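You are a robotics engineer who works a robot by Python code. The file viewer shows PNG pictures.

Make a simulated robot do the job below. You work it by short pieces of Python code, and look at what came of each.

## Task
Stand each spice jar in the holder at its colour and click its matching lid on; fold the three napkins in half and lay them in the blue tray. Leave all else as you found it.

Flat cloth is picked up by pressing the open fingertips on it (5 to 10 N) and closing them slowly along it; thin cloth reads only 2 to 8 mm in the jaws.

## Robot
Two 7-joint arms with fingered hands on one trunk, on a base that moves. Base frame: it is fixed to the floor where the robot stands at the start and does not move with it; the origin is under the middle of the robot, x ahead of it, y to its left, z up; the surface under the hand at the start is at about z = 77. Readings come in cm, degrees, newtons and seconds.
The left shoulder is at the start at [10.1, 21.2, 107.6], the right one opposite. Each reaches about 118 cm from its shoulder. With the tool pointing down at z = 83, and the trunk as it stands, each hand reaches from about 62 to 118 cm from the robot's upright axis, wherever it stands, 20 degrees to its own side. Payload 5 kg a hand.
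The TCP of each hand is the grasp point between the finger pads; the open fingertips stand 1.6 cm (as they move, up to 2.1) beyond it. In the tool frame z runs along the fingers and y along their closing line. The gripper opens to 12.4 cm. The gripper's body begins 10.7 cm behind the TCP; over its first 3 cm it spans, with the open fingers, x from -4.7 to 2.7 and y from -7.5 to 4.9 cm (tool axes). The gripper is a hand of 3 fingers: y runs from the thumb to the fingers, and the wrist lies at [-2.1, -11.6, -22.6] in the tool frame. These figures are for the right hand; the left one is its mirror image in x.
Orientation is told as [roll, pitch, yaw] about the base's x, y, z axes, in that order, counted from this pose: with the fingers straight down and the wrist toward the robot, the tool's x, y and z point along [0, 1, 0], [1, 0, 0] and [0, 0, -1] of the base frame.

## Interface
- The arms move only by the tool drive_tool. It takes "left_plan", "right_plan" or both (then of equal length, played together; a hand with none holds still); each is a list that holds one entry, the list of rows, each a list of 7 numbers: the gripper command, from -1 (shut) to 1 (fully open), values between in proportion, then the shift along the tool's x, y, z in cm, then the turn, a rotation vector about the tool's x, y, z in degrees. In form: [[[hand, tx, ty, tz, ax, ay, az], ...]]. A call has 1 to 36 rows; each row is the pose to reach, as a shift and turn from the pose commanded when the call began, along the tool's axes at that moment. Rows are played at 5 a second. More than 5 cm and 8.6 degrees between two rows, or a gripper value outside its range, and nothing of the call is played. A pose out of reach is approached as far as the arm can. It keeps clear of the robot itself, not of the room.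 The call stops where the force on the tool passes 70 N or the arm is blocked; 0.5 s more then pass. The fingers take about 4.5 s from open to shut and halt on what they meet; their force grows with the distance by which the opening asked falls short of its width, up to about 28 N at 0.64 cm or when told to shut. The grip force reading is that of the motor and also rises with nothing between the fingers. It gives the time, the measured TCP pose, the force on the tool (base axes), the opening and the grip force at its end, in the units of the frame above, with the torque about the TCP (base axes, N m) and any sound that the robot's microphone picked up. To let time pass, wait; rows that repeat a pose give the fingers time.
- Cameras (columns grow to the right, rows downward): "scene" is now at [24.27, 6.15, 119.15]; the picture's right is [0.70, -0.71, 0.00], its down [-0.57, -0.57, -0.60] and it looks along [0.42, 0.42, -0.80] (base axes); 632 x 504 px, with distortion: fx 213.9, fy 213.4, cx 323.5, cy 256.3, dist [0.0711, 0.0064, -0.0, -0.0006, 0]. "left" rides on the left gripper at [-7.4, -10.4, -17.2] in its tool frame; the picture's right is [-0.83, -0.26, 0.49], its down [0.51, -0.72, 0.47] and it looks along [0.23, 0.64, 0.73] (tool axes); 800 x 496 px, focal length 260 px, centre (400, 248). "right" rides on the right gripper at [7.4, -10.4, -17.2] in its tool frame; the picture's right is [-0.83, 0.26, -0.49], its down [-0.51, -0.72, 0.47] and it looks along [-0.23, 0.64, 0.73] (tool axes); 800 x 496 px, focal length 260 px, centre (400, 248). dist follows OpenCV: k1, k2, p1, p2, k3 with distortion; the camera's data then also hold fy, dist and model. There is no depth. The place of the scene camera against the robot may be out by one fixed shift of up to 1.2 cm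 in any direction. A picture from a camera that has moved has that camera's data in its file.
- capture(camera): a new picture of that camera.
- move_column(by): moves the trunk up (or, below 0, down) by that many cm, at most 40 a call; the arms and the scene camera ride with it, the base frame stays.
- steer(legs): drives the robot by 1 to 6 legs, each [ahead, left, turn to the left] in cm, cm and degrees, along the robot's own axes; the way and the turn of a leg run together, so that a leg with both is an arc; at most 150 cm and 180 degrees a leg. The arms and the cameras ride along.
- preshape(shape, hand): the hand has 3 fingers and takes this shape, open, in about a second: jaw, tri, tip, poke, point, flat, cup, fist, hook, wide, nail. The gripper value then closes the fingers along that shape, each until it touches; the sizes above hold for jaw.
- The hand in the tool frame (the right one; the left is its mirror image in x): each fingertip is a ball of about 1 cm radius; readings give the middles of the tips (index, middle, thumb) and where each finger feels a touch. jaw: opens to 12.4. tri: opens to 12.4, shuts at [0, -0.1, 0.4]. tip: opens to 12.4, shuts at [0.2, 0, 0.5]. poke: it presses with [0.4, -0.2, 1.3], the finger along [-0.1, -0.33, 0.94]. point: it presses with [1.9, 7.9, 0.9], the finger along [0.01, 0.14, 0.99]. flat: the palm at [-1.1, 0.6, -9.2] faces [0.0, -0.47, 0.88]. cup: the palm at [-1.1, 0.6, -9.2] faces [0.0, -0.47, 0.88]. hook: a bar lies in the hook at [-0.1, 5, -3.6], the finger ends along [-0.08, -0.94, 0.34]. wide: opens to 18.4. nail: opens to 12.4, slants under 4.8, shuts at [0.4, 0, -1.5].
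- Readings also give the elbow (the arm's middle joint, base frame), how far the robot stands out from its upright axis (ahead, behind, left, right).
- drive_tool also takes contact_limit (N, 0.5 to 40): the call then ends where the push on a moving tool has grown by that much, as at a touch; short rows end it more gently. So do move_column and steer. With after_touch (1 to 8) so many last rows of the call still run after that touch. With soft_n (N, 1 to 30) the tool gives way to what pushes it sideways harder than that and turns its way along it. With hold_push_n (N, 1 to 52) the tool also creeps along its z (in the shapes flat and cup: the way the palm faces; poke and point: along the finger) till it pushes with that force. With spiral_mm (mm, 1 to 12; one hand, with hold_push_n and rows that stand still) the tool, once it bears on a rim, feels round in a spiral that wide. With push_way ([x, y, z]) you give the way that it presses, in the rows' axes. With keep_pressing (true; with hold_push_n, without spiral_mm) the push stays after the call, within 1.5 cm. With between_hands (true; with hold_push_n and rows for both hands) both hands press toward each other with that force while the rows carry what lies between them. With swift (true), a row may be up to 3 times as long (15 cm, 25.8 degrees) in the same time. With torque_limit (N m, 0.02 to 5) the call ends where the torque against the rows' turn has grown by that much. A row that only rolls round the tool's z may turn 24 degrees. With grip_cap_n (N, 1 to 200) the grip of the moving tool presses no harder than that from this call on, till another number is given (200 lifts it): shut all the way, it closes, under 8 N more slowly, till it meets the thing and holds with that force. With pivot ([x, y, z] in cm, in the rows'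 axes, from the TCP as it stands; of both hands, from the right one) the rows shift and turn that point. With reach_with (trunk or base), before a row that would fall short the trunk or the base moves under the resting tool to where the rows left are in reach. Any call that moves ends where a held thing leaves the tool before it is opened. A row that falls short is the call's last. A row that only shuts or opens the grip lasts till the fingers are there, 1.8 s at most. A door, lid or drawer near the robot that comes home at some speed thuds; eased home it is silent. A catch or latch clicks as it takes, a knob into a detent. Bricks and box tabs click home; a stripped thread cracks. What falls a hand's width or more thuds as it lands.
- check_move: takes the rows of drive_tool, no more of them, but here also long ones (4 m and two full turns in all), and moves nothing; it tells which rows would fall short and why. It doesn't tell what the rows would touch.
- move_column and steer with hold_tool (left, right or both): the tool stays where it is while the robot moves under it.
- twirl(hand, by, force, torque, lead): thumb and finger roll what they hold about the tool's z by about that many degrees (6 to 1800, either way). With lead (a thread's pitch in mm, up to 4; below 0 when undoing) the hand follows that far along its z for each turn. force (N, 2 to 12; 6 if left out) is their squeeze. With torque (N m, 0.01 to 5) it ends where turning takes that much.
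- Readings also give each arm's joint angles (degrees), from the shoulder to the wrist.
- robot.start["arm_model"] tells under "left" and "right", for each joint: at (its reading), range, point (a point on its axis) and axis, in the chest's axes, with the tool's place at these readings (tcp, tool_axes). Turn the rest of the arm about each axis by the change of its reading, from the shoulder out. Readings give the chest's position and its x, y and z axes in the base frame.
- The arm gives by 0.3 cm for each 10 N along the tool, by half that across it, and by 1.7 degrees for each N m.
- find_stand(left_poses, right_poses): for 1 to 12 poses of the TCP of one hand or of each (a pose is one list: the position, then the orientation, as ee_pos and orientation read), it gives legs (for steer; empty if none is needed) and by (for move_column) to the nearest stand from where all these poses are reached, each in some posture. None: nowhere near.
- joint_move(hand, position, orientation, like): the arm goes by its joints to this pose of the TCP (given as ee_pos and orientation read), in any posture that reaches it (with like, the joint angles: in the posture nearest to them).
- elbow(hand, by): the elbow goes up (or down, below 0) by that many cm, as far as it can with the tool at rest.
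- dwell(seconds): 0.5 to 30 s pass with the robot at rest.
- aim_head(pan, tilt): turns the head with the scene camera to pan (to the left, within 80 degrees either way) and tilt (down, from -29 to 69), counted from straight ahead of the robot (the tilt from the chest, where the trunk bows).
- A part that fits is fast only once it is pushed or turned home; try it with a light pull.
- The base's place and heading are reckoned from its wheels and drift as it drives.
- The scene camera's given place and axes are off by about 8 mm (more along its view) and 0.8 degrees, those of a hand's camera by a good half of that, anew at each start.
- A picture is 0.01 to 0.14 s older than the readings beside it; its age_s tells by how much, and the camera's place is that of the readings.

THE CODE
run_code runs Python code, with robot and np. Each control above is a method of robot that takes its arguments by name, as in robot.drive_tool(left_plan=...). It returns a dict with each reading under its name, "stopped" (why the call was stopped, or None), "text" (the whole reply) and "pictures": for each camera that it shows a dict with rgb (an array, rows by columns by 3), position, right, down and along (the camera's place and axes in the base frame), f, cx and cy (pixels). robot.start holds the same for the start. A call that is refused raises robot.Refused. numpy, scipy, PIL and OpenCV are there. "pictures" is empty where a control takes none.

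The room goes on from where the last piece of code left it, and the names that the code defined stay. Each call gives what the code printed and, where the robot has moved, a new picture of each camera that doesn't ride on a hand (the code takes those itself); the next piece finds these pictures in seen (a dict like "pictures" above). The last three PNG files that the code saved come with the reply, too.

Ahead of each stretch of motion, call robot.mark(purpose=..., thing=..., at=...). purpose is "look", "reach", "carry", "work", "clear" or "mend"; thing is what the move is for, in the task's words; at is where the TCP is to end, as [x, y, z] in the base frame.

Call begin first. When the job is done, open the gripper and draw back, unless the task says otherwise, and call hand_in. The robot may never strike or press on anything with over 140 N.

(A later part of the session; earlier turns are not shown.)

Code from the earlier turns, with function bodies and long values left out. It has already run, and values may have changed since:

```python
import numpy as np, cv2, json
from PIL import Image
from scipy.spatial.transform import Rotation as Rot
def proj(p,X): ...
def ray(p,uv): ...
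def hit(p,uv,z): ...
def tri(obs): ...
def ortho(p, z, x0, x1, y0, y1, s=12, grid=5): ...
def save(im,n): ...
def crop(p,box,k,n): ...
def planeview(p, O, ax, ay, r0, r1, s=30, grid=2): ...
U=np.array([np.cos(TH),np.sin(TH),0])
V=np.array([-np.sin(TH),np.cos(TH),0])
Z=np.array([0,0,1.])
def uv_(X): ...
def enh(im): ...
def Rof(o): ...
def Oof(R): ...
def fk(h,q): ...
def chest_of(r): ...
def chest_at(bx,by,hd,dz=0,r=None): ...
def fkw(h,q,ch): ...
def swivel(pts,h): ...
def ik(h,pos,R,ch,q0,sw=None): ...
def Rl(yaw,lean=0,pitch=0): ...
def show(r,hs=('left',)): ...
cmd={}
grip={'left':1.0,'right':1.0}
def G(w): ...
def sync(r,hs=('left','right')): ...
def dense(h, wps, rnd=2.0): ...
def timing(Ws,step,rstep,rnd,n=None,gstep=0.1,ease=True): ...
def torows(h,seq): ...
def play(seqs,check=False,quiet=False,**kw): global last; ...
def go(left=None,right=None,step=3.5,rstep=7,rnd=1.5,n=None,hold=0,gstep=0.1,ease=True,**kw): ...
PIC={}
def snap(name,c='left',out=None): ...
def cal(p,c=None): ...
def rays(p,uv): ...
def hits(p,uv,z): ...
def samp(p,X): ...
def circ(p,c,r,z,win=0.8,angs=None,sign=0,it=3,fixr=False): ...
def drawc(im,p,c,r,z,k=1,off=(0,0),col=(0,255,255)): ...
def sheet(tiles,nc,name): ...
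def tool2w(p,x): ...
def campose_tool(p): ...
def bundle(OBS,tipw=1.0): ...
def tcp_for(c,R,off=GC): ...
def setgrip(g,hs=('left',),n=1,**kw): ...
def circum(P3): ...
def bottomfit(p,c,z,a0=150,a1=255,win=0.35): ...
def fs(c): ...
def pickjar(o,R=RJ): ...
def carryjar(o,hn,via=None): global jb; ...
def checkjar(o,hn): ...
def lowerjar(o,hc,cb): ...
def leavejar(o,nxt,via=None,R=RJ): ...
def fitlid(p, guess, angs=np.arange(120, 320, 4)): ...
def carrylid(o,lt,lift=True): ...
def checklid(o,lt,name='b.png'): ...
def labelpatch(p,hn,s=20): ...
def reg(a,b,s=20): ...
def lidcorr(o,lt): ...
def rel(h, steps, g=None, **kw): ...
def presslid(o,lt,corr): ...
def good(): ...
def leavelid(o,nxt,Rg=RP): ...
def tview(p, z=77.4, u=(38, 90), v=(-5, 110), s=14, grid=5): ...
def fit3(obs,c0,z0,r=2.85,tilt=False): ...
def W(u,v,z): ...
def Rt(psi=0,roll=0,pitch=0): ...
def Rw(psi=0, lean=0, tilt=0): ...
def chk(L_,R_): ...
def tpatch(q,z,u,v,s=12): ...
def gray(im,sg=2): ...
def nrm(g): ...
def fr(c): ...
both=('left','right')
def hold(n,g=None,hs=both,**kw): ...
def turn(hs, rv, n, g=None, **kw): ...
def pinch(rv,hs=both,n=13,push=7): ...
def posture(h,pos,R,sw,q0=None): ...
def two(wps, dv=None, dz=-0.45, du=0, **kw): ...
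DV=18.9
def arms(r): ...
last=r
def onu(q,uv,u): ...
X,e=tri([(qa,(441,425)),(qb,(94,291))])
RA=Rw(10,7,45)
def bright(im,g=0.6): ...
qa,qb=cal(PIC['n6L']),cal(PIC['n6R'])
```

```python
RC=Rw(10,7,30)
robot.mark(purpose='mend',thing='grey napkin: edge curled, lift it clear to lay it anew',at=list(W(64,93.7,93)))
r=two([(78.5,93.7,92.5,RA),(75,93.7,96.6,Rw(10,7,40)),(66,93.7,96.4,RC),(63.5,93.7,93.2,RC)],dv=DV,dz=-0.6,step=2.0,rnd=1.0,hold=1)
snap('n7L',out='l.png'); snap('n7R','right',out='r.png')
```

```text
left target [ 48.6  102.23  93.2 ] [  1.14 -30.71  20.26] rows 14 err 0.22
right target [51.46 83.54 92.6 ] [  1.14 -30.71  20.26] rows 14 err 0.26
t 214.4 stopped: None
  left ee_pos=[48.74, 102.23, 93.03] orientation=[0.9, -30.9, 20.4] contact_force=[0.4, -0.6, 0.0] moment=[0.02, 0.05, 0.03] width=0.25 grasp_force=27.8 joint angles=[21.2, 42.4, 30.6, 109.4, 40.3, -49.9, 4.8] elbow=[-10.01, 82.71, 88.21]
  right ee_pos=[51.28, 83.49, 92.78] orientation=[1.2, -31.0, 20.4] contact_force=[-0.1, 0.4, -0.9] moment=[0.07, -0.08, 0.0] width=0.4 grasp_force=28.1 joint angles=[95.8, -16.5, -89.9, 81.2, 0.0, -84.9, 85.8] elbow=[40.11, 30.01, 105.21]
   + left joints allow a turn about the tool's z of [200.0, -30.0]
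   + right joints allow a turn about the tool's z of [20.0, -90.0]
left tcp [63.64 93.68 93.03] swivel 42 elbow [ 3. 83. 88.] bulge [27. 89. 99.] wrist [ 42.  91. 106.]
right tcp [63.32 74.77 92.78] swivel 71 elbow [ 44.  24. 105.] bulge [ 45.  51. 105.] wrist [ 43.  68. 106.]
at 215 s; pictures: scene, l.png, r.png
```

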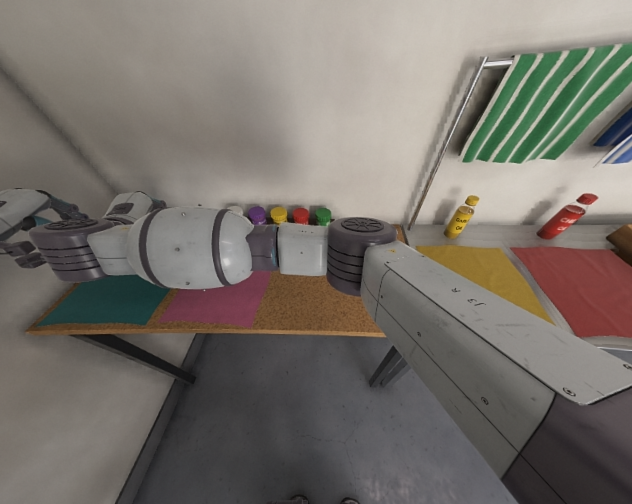

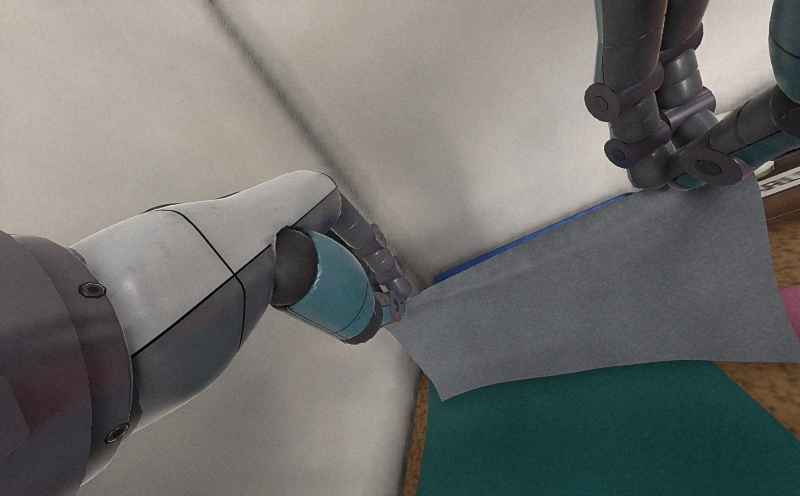

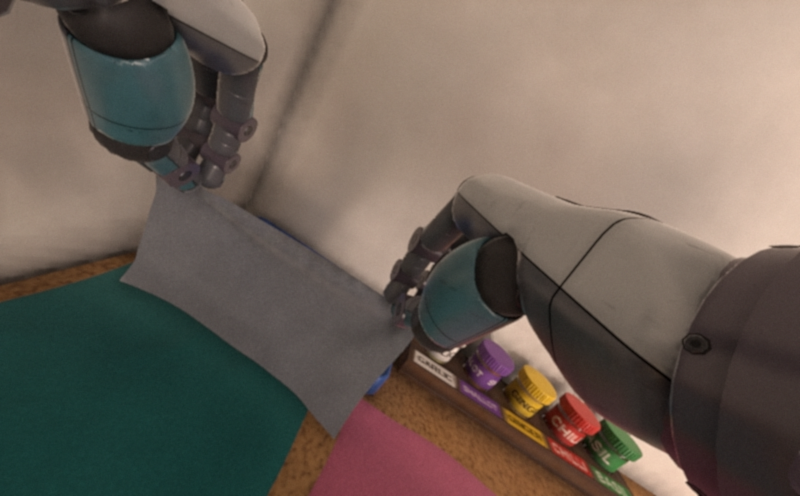

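```python
robot.mark(purpose='carry',thing='grey napkin: lay it in the blue tray',at=list(W(82.6,93.7,81)))
r=two([(66.5,93.7,90.4,RC),(71,93.7,88.7,RC),(77,93.7,85.8,RC),(81.3,93.7,82.6,RC)],dv=DV,dz=-0.6,du=0.2,step=1.3,rnd=0.8,hold=1)
snap('n8L',out='l.png'); snap('n8R','right',out='r.png')
```

```text
left target [ 66.19 104.92  82.6 ] [  1.14 -30.71  20.26] rows 19 err 0.25
right target [69.25 86.27 82.  ] [  1.14 -30.71  20.26] rows 19 err 0.34
t 219.3 stopped: None
  left ee_pos=[66.41, 104.85, 82.49] orientation=[0.9, -30.9, 20.4] contact_force=[0.9, -1.0, 0.3] moment=[0.02, 0.12, 0.07] width=0.25 grasp_force=28.2 joint angles=[45.4, 38.5, 8.8, 80.1, 34.1, -36.3, -0.8] elbow=[5.71, 81.38, 88.0]
  right ee_pos=[69.05, 86.18, 82.26] orientation=[1.2, -30.8, 20.5] contact_force=[0.0, 0.5, -0.3] moment=[0.04, -0.02, 0.02] width=0.4 grasp_force=28.1 joint angles=[92.5, -23.5, -88.4, 43.2, -4.1, -53.9, 85.9] elbow=[36.31, 34.89, 104.0]
   + left joints allow a turn about the tool's z of [170.0, -30.0]
   + right joints allow a turn about the tool's z of [0.0, -50.0]
left tcp [81.51 93.6  82.49] swivel 36 elbow [18. 80. 88.] bulge [44. 87. 92.] wrist [60. 91. 96.]
right tcp [81.29 74.74 82.26] swivel 70 elbow [ 41.  29. 104.] bulge [54. 52. 98.] wrist [61. 68. 96.]
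at 219 s; pictures: scene, l.png, r.png
```

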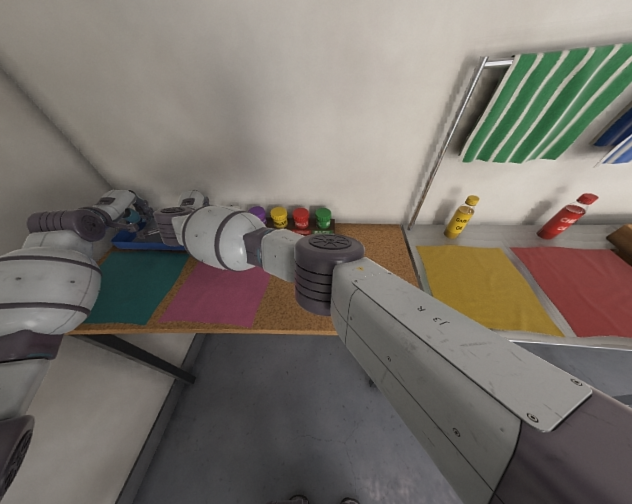

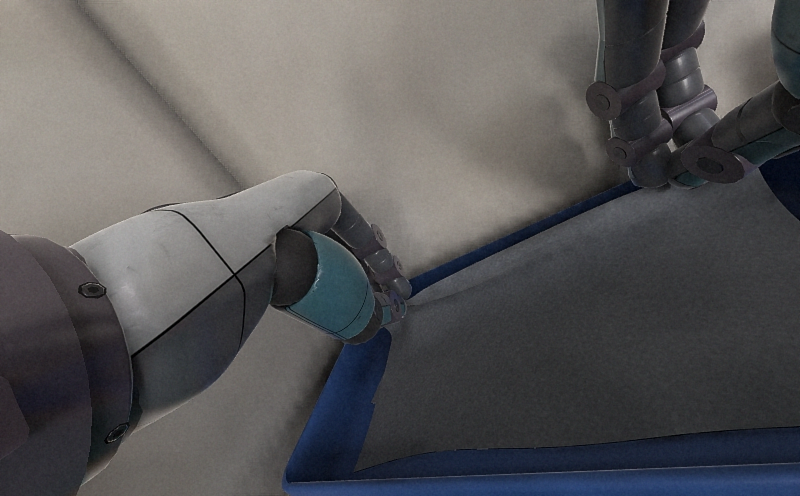

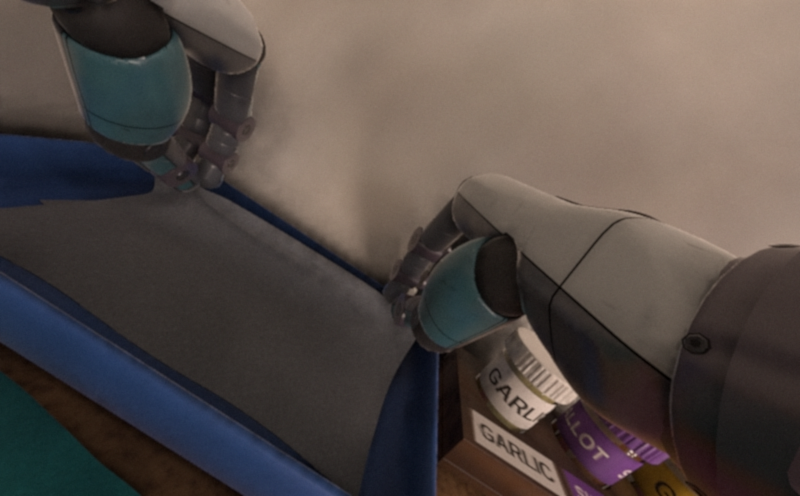

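```python
save(bright(np.hstack([tview(PIC[n],77.9,u=(66,92),v=(64,104),s=22,grid=2) for n in ('n8L','n8R')])),'b.png')
save(bright(np.hstack([np.array(Image.fromarray(PIC['n8L']['rgb']).crop((320,270,520,496)).resize((800,904),Image.BICUBIC)),np.array(Image.fromarray(PIC['n8R']['rgb']).crop((0,120,200,346)).resize((800,904),Image.BICUBIC))]),0.5),'a.png')
```

```text
at 219 s; pictures: b.png, a.png
```

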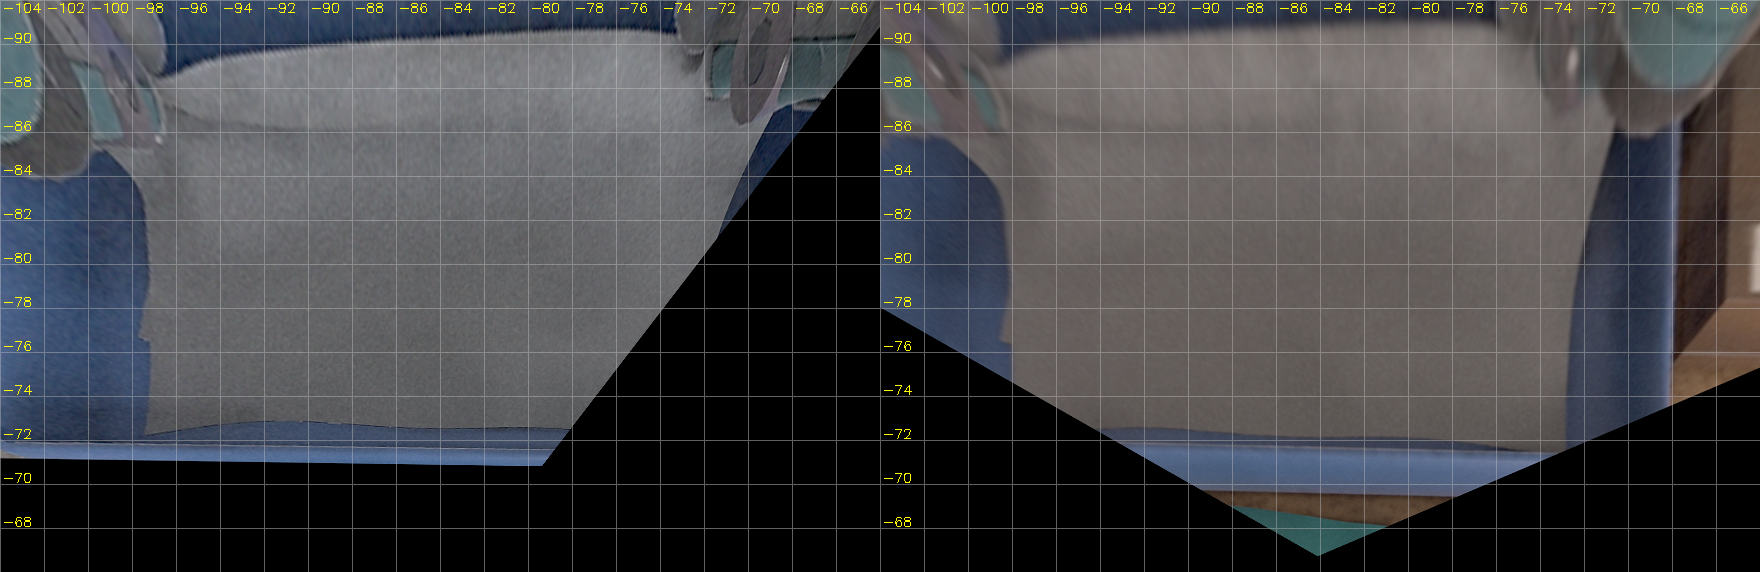

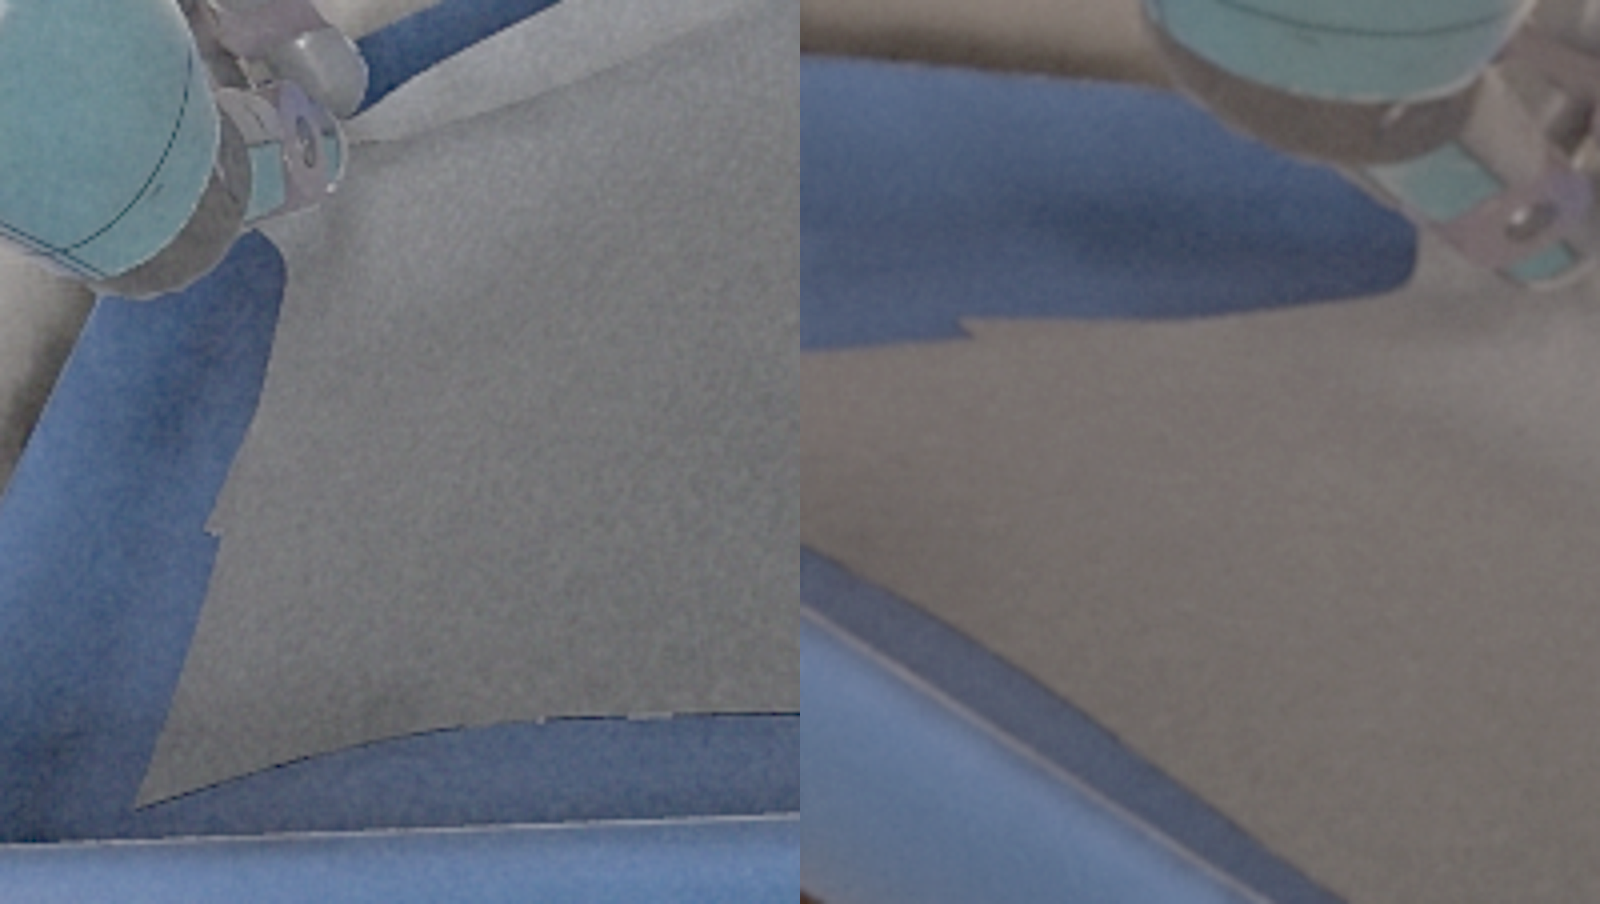

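```python
path=[(78,93.7,89,RC),(72,92,96.3,RC),(62,78,96,Rw(6,4,18)),(56,46,95.3,Rw(0,0,3)),(55,42,91.5,Rw(0,0,3))]
path2=[(58.5,42,88,Rw(0,0,6)),(63.5,42,86.3,Rw(0,0,10)),(68.3,42,80.3,Rw(0,0,12))]
two(path+path2,dv=DV,dz=-0.5,du=0.1,check=True,n=34)
```

```text
every row is in reach
left fingertips at the last pose, as now bent (base frame): [[62.2, 51.0, 80.1], [61.9, 53.4, 80.2], [60.7, 51.8, 80.2]]
right fingertips at the last pose, as now bent (base frame): [[64.8, 34.2, 79.7], [65.2, 31.6, 79.8], [63.9, 33.0, 79.9]]
at 219 s; pictures: scene
```

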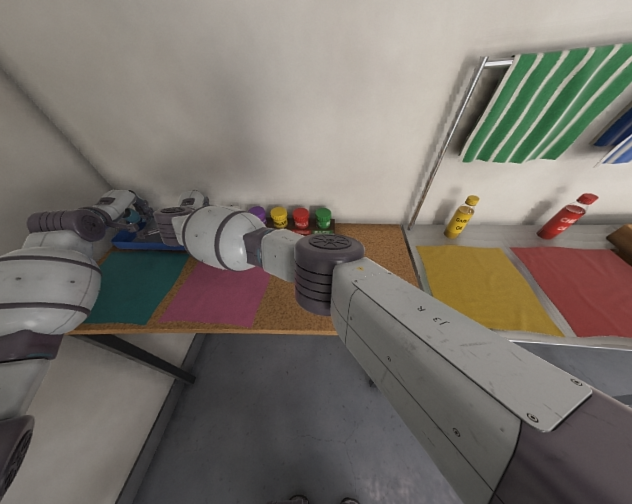

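```python
print(uv_(cmd['left'][0]),uv_(cmd['right'][0]),grip,last['clock'])
robot.mark(purpose='mend',thing='grey napkin: halves uneven, take it back to fold it anew',at=list(W(68.3,42,80.3)))
r=two(path[:-1]+[(55,42,93,Rw(0,0,3))],dv=DV,dz=-0.5,du=0.1,step=3.0,rnd=1.2,hold=1)
snap('m1L',out='l.png'); snap('m1R','right',out='r.png')
```

```text
[81.3 93.7 82.6] [81.5 74.8 82. ] {'left': -1.0, 'right': -1.0} 219.3
left target [48.01 49.84 93.  ] [ 0.  -3.   8.7] rows 27 err 0.06
right target [50.97 31.17 92.5 ] [ 0.  -3.   8.7] rows 27 err 0.23
t 224.8 stopped: None
  left ee_pos=[48.01, 49.79, 93.03] orientation=[-0.2, -3.3, 8.8] contact_force=[0.1, -0.5, 0.0] moment=[0.04, 0.03, 0.04] width=0.25 grasp_force=27.9 joint angles=[51.7, 27.6, -23.9, 137.7, 17.2, -109.4, 39.0] elbow=[12.68, 72.89, 84.11]
  right ee_pos=[50.87, 30.98, 92.58] orientation=[0.3, -2.9, 8.9] contact_force=[-0.1, 0.3, -0.4] moment=[0.03, -0.02, -0.01] width=0.4 grasp_force=27.9 joint angles=[93.6, 41.9, -75.6, 134.0, 34.8, -96.1, 81.2] elbow=[39.8, -16.91, 107.33]
   + left joints allow a turn about the tool's z of [250.0, -10.0]
   + right joints allow a turn about the tool's z of [80.0, -260.0]
left tcp [54.99 41.96 93.03] swivel 34 elbow [24. 70. 84.] bulge [ 36.  54. 102.] wrist [ 42.  44. 115.]
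right tcp [54.97 22.93 92.58] swivel 75 elbow [ 37. -23. 107.] bulge [ 42.   4. 111.] wrist [ 42.  21. 114.]
at 225 s; pictures: scene, l.png, r.png
```

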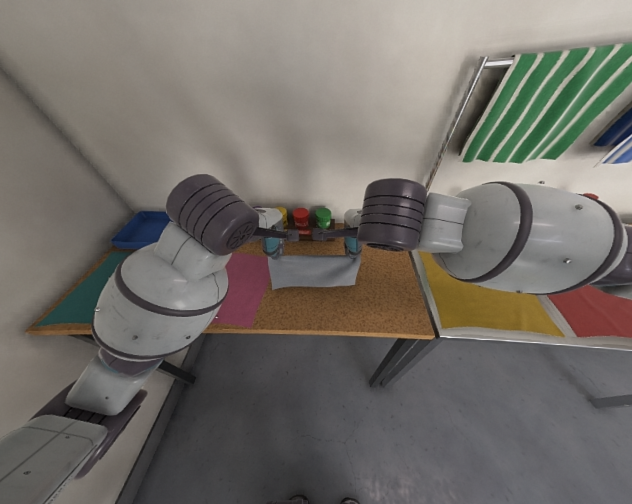

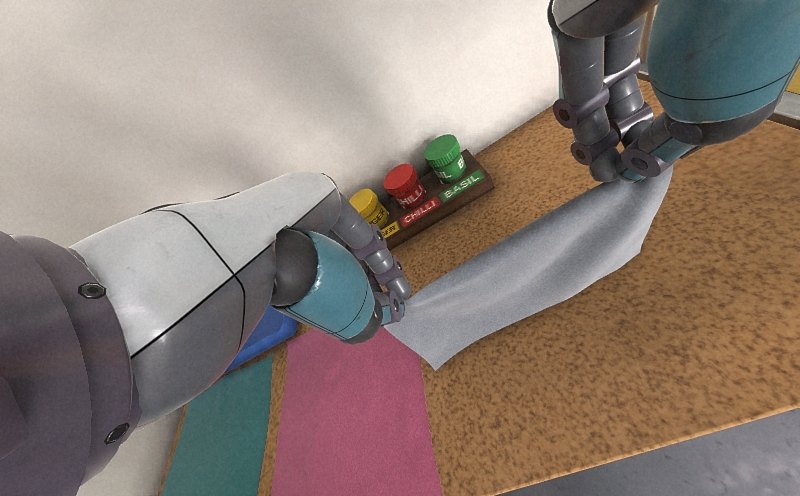

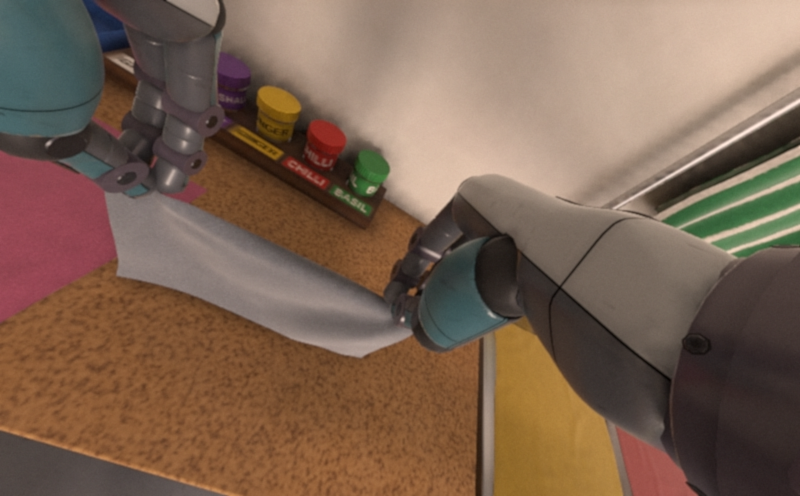

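```python
r=two([(55.5,42,91,Rw(0,0,3))]+path2,dv=DV,dz=-0.5,du=0.1,step=1.4,rnd=0.8,quiet=True)
pl=cmd['left'][0];pr=cmd['right'][0]
go(left=[(pl,None,G(3.2)),(pl+[0,0,2.0],None)],right=[(pr,None,G(3.2)),(pr+[0,0,2.0],None)],step=1.0,gstep=0.09,rnd=0,hold=1)
snap('m2L',out='l.png'); snap('m2R','right')
save(bright(np.hstack([tview(PIC[n],77.45,u=(46,78),v=(16,50),s=24,grid=2) for n in ('m2L','m2R')]),0.8),'b.png')
```

```text
left tcp [68.34 41.86 80.37] swivel 36 elbow [21. 69. 82.] bulge [41. 54. 92.] wrist [ 52.  44. 100.]
right tcp [68.28 22.98 79.97] swivel 77 elbow [ 36. -20. 102.] bulge [ 47.   4. 100.] wrist [ 52.  21. 100.]
left target [61.16 51.85 82.3 ] [ -0.  -12.    8.7] rows 11 err 0.11
right target [64.12 33.18 81.8 ] [ -0.  -12.    8.7] rows 11 err 0.18
t 232.3 stopped: None
  left ee_pos=[61.2, 51.77, 82.37] orientation=[-0.1, -12.3, 8.7] contact_force=[0.2, -0.3, 0.3] moment=[0.06, 0.09, 0.04] width=3.24 grasp_force=0.1 joint angles=[48.3, 26.9, -27.6, 118.3, 6.7, -80.4, 36.8] elbow=[10.61, 71.9, 82.7]
  right ee_pos=[64.04, 33.05, 81.89] orientation=[0.1, -12.2, 8.9] contact_force=[0.8, 0.2, -0.5] moment=[-0.02, 0.07, -0.02] width=3.17 grasp_force=0.1 joint angles=[88.4, 38.9, -81.7, 114.9, 16.6, -77.1, 79.1] elbow=[39.21, -14.9, 103.2]
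   + left joints allow a turn about the tool's z of [240.0, -50.0]
   + right joints allow a turn about the tool's z of [90.0, -240.0]
at 232 s; pictures: scene, l.png, b.png
```

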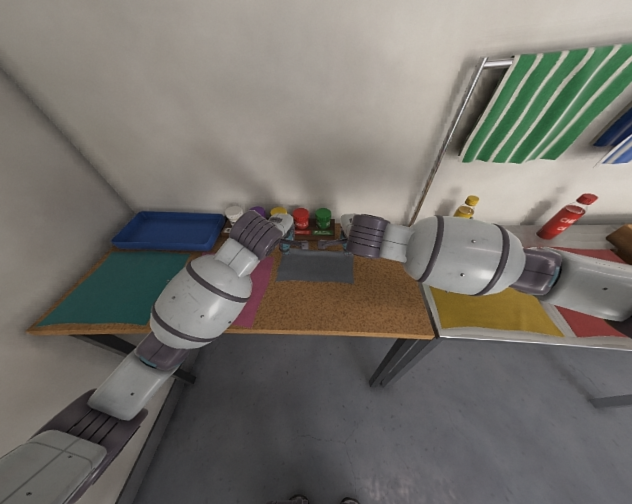

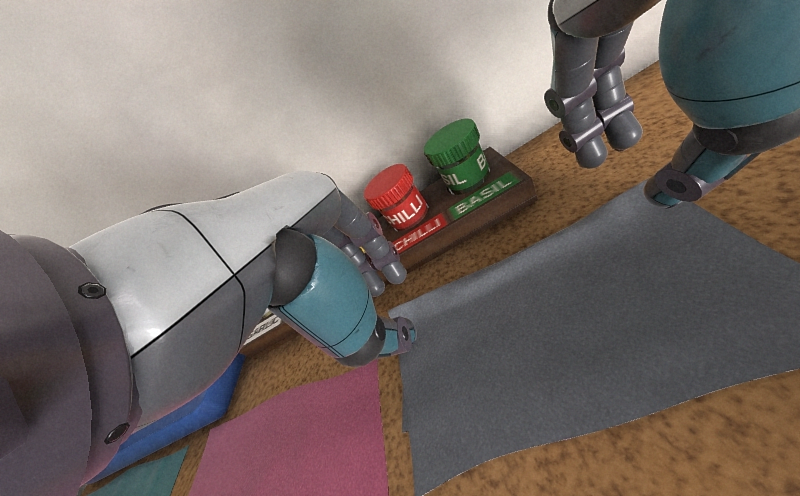

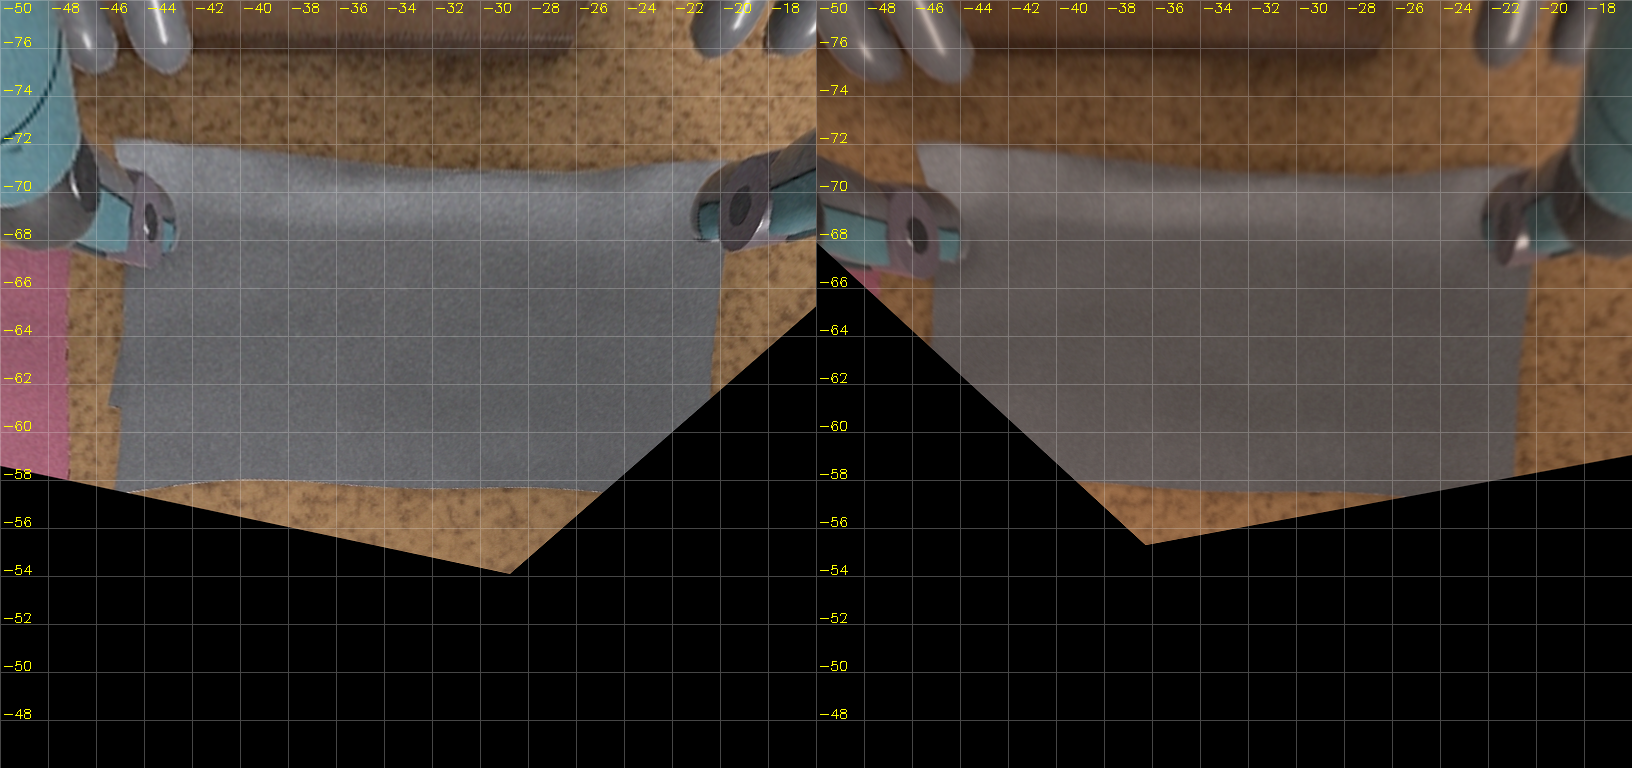

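```python
RD=Rw(0,0,10)
robot.mark(purpose='mend',thing='grey napkin: unroll the uneven fold',at=list(W(49.3,42,79.4)))
go(left=[(W(62.5,41.7,81.5),RD),(W(61.7,41.7,79.7),RD)],right=[(W(62.2,23.3,81.1),RD),(W(61.3,23.3,79.3),RD)],step=2.0,rnd=0.6,quiet=True)
r=hold(2,hold_push_n=3.5)
pl=cmd['left'][0];pr=cmd['right'][0]
r=go(left=[(pl-U*12.4,)],right=[(pr-U*12.2,)],step=1.2,hold_push_n=3.5)
snap('m3L',out='l.png'); snap('m3R','right')
save(bright(np.hstack([tview(PIC[n],77.45,u=(40,72),v=(16,50),s=24,grid=2) for n in ('m3L','m3R')]),0.8),'b.png')
```

```text
left target [54.68 50.55 79.7 ] [  0.  -10.    8.7] rows 2 err 0.23
right target [57.07 32.3  79.3 ] [  0.  -10.    8.7] rows 2 err 0.25
t 234.7 stopped: None
  left ee_pos=[54.76, 50.48, 79.5] orientation=[-0.2, -10.3, 8.7] contact_force=[0.3, -0.1, 0.6] moment=[0.04, 0.1, 0.03] width=3.24 grasp_force=0.1 joint angles=[41.1, 28.4, -27.9, 124.7, 4.3, -81.7, 38.8] elbow=[5.29, 72.28, 81.4]
  right ee_pos=[57.01, 32.12, 79.15] orientation=[0.2, -10.1, 8.8] contact_force=[0.9, 0.3, -0.6] moment=[0.0, 0.03, -0.01] width=3.17 grasp_force=0.1 joint angles=[84.3, 40.8, -83.5, 121.9, 13.3, -81.4, 82.6] elbow=[37.1, -16.4, 101.3]
   + left_mean force [0.34, -0.09, 0.4]
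   + left_touch [None, None, [-0.46, -3.1, 1.56]]
   + right_mean force [0.43, 0.19, -0.52]
   + left joints allow a turn about the tool's z of [250.0, -40.0]
   + right joints allow a turn about the tool's z of [80.0, -260.0]
left target [42.5 48.6 79.5] [ -0.2 -10.3   8.7] rows 12 err 0.37
right target [44.95 30.27 79.15] [  0.2 -10.1   8.8] rows 12 err 0.40
t 237.6 stopped: None
  left ee_pos=[42.84, 48.75, 79.48] orientation=[-0.4, -10.3, 8.9] contact_force=[7.2, 0.6, 12.2] moment=[-0.05, 0.3, 0.09] width=3.46 grasp_force=0.0 joint angles=[28.2, 31.5, -27.5, 139.1, -1.9, -84.6, 42.1] elbow=[-4.49, 73.31, 80.8]
  right ee_pos=[45.31, 30.39, 79.29] orientation=[0.6, -10.3, 8.5] contact_force=[8.6, 1.9, 13.1] moment=[0.0, 0.25, -0.07] width=3.53 grasp_force=0.1 joint angles=[76.7, 43.1, -84.6, 135.9, 4.9, -92.0, 86.1] elbow=[33.31, -18.39, 97.89]
   + left_touch [None, None, [-0.44, -3.26, 1.66]]
   + right_touch [None, None, [0.47, -3.38, 1.58]]
   + left joints allow a turn about the tool's z of [300.0, -40.0]
   + right joints allow a turn about the tool's z of [30.0, -300.0]
at 238 s; pictures: scene, l.png, b.png
```

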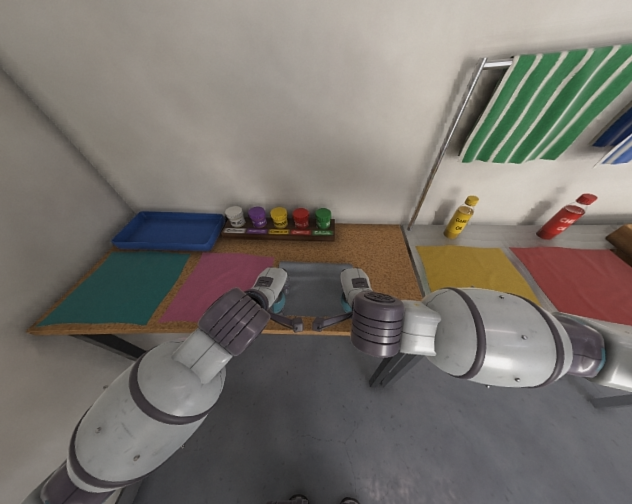

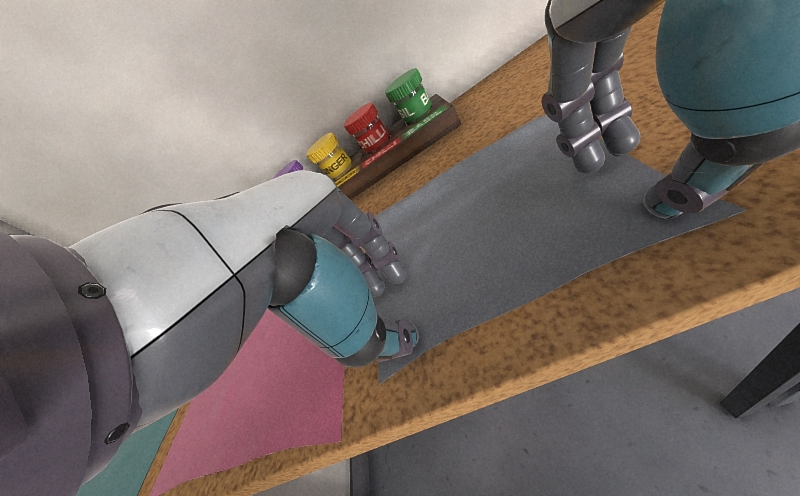

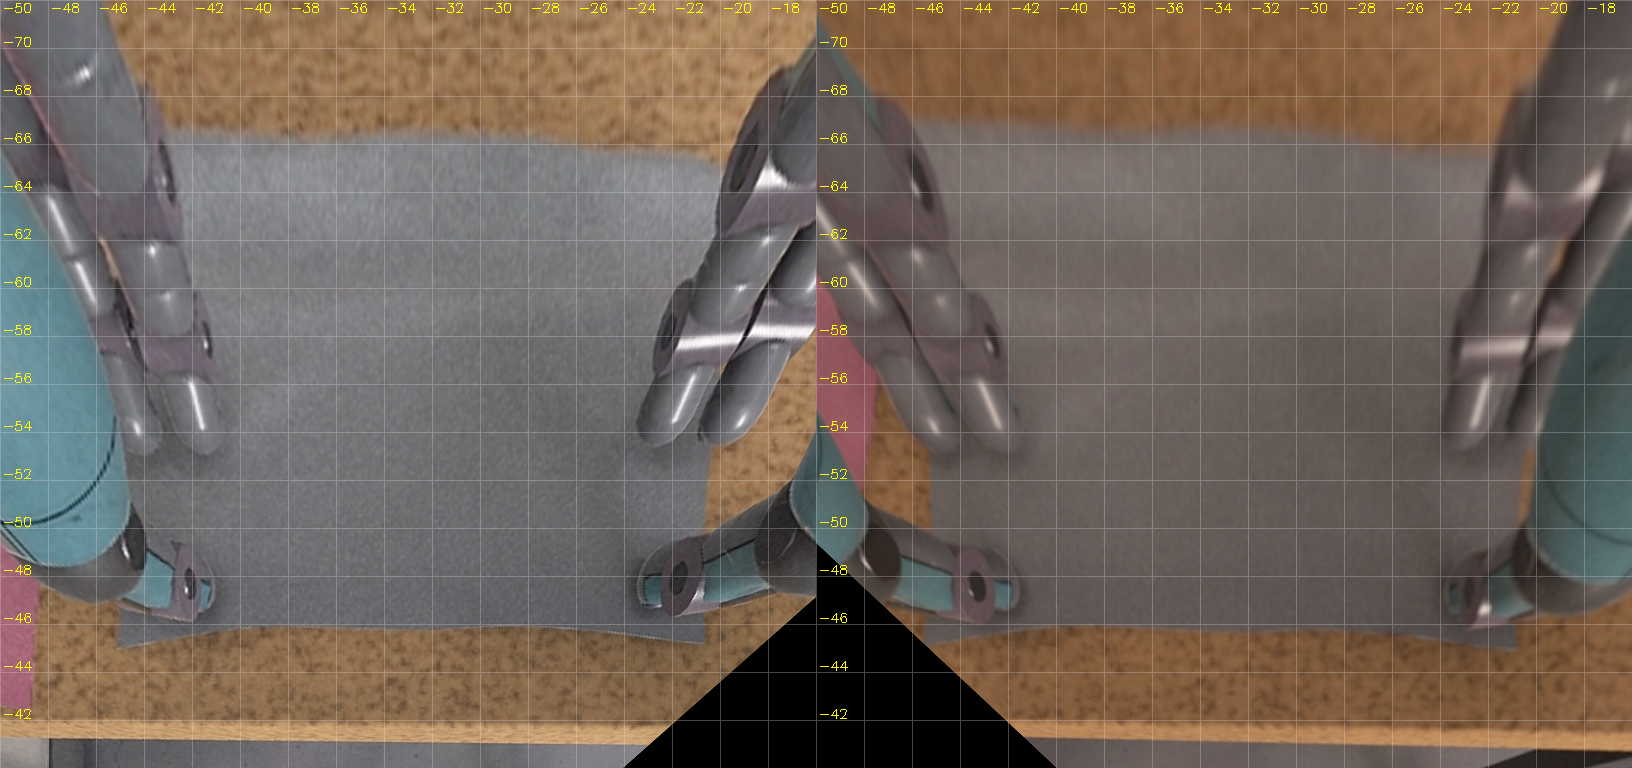

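```python
def rel2(steps,g=None,hs=both,R=None,**kw):
    return play({h:[(cmd[h][0]+np.array(s,float),cmd[h][1] if R is None else R,grip[h] if g is None else g) for s in steps] for h in hs},**kw)
rel2([-U*0.7+Z*0.15,-U*1.3+Z*0.3,-U*1.1+Z*1.2,Z*2.0],quiet=True); sync(last)
snap('m4L'); snap('m4R','right')
save(bright(np.hstack([tview(PIC[n],77.45,u=(40,72),v=(16,50),s=24,grid=2) for n in ('m4L','m4R')]),0.8),'b.png')
print(uv_(cmd['left'][0]),uv_(cmd['right'][0]))
```

```text
[49.56 41.63 80.91] [49.1  23.2  80.74]
at 240 s; pictures: scene, b.png
```

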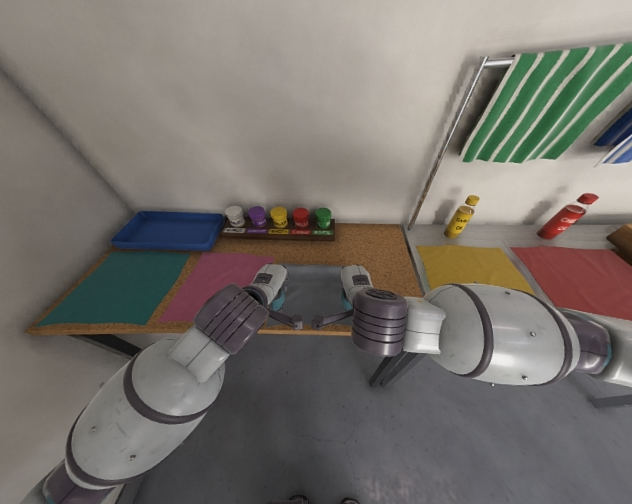

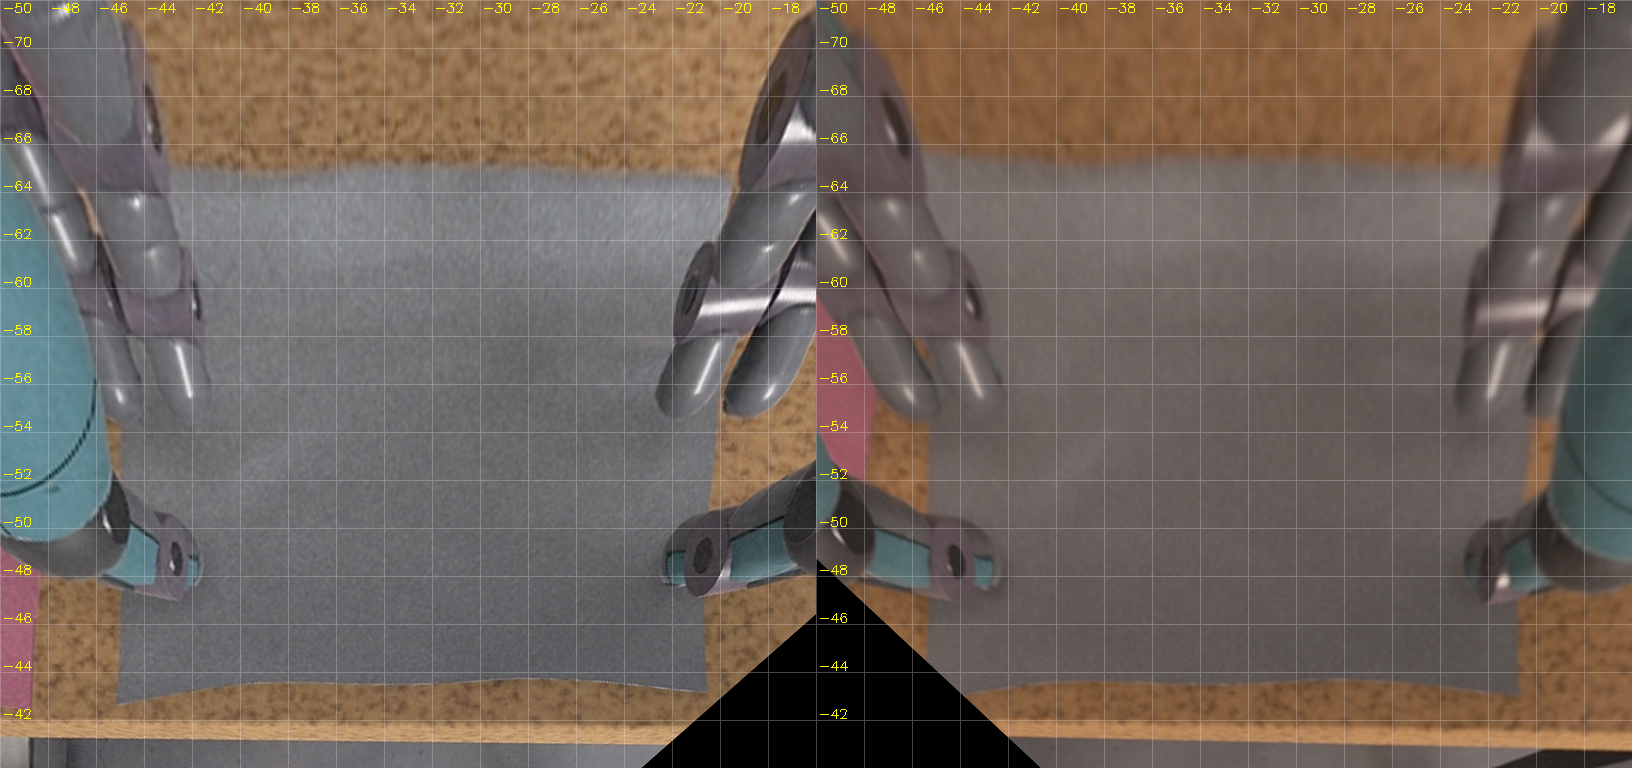

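```python
def pinch2(hs=both,shift=2.05,n=10,push=7,axis=U):
    out={}
    for h in hs:
        gs=np.linspace(grip[h],-1,n+1)[1:]; w0=(grip[h]+1)*6.2
        # the fingers lag the command by about one row
        sh=np.clip((np.arange(1,n+3)-0.3)/n,0,1)*shift
        out[h]=[(cmd[h][0]-axis*s,cmd[h][1],g) for s,g in zip(sh,list(gs)+[-1,-1])]
    return play(out,hold_push_n=push)
RNL=Rof([0,-0.1,8.7]); RNR=Rof([0,0.7,8.7])
robot.mark(purpose='reach',thing='grey napkin: its middle line',at=list(W(55.4,42,79)))
go(left=[(W(54.5,42.0,80.8),RNL),(W(55.4,42.0,79.25),RNL)],right=[(W(54.5,23.1,80.5),RNR),(W(55.45,23.1,78.9),RNR)],step=2.0,rnd=0.5,rstep=4,quiet=True)
r=hold(4,hold_push_n=7)
```

```text
left target [48.41 49.9  79.25] [ 0.  -0.1  8.7] rows 4 err 0.30
right target [51.32 31.22 78.9 ] [-0.   0.7  8.7] rows 4 err 0.28
t 243.1 stopped: None
  left ee_pos=[48.35, 49.86, 78.96] orientation=[-0.3, 0.0, 8.7] contact_force=[0.1, 0.4, 8.1] moment=[0.01, 0.07, 0.05] width=3.31 grasp_force=0.1 joint angles=[39.1, 28.1, -25.7, 129.3, 10.6, -93.1, 37.5] elbow=[3.89, 72.0, 80.79]
  right ee_pos=[51.34, 31.28, 78.63] orientation=[-0.2, 0.5, 8.8] contact_force=[0.7, -0.7, 7.5] moment=[0.15, -0.26, -0.03] width=3.28 grasp_force=0.1 joint angles=[81.4, 40.8, -78.9, 125.3, 23.7, -87.4, 79.0] elbow=[36.09, -16.61, 99.8]
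   + left_mean force [0.13, 0.15, 4.31]
   + left_touch [None, None, [-0.49, -3.2, 1.59]]
   + right_mean force [0.55, -0.44, 4.96]
   + right_touch [[1.41, 2.62, 1.58], None, None]
   + left joints allow a turn about the tool's z of [250.0, -40.0]
   + right joints allow a turn about the tool's z of [80.0, -250.0]
at 243 s; pictures: scene
```

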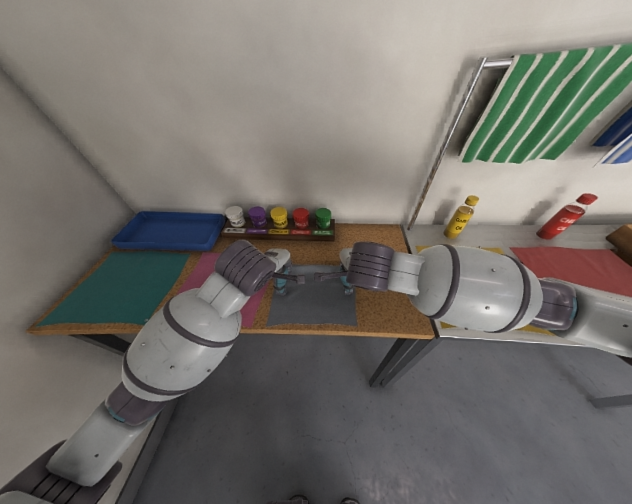

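```python
cmd['right']=(cmd['right'][0],Rot.from_rotvec(np.radians(-0.6)*V).as_matrix()@cmd['right'][1]) if False else cmd['right']
def pinch2(rv={},hs=both,shift=2.05,n=10,push=7,axis=U):
    out={}
    for h in hs:
        R=Rot.from_rotvec(np.radians(rv.get(h,0))*np.cross(Z,axis)).as_matrix()@cmd[h][1]
        gs=np.linspace(grip[h],-1,n+1)[1:]
        sh=np.clip((np.arange(1,n+3)-0.3)/n,0,1)*shift
        out[h]=[(cmd[h][0]-axis*s,R,g) for s,g in zip(sh,list(gs)+[-1,-1])]
    return play(out,hold_push_n=push)
robot.mark(purpose='work',thing='grey napkin: pinch its middle line to fold it',at=list(W(53.4,42,79)))
r=pinch2({'right':-0.6})
print(r['left_fingertips'],r['right_fingertips'],uv_(r['left_ee_pos']),uv_(r['right_ee_pos']))
snap('m5L',out='l.png'); snap('m5R','right')
save(bright(np.hstack([tview(PIC[n],77.45,u=(40,72),v=(16,50),s=24,grid=2) for n in ('m5L','m5R')]),0.8),'b.png')
```

```text
left target [46.32 49.55 78.96] [-0.3  0.   8.7] rows 12 err 0.15
right target [49.31 30.97 78.63] [-0.2 -0.1  8.8] rows 12 err 0.21
t 246.0 stopped: None
  left ee_pos=[46.42, 49.51, 78.85] orientation=[-0.4, -0.2, 8.8] contact_force=[2.8, -2.8, 7.0] moment=[-0.04, -0.04, 0.0] width=0.43 grasp_force=27.7 joint angles=[36.9, 28.7, -25.7, 131.8, 9.7, -93.3, 38.3] elbow=[2.3, 72.21, 80.6]
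  right ee_pos=[49.49, 30.86, 78.6] orientation=[0.1, -0.2, 8.5] contact_force=[4.7, 2.6, 7.8] moment=[0.1, -0.13, -0.06] width=0.22 grasp_force=27.5 joint angles=[80.0, 41.5, -79.1, 128.0, 21.5, -88.8, 80.4] elbow=[35.31, -17.1, 99.19]
   + left joints allow a turn about the tool's z of [250.0, -40.0]
   + right joints allow a turn about the tool's z of [80.0, -260.0]
[[-0.96, 1.08, 0.39], [1.6, 0.67, 0.19], [-0.05, 0.24, -0.14]] [[0.97, 0.97, 0.46], [-1.47, 0.56, 0.19], [-0.03, 0.08, -0.09]] [53.37 41.92 78.85] [53.59 23.02 78.6 ]
at 246 s; pictures: scene, l.png, b.png
```

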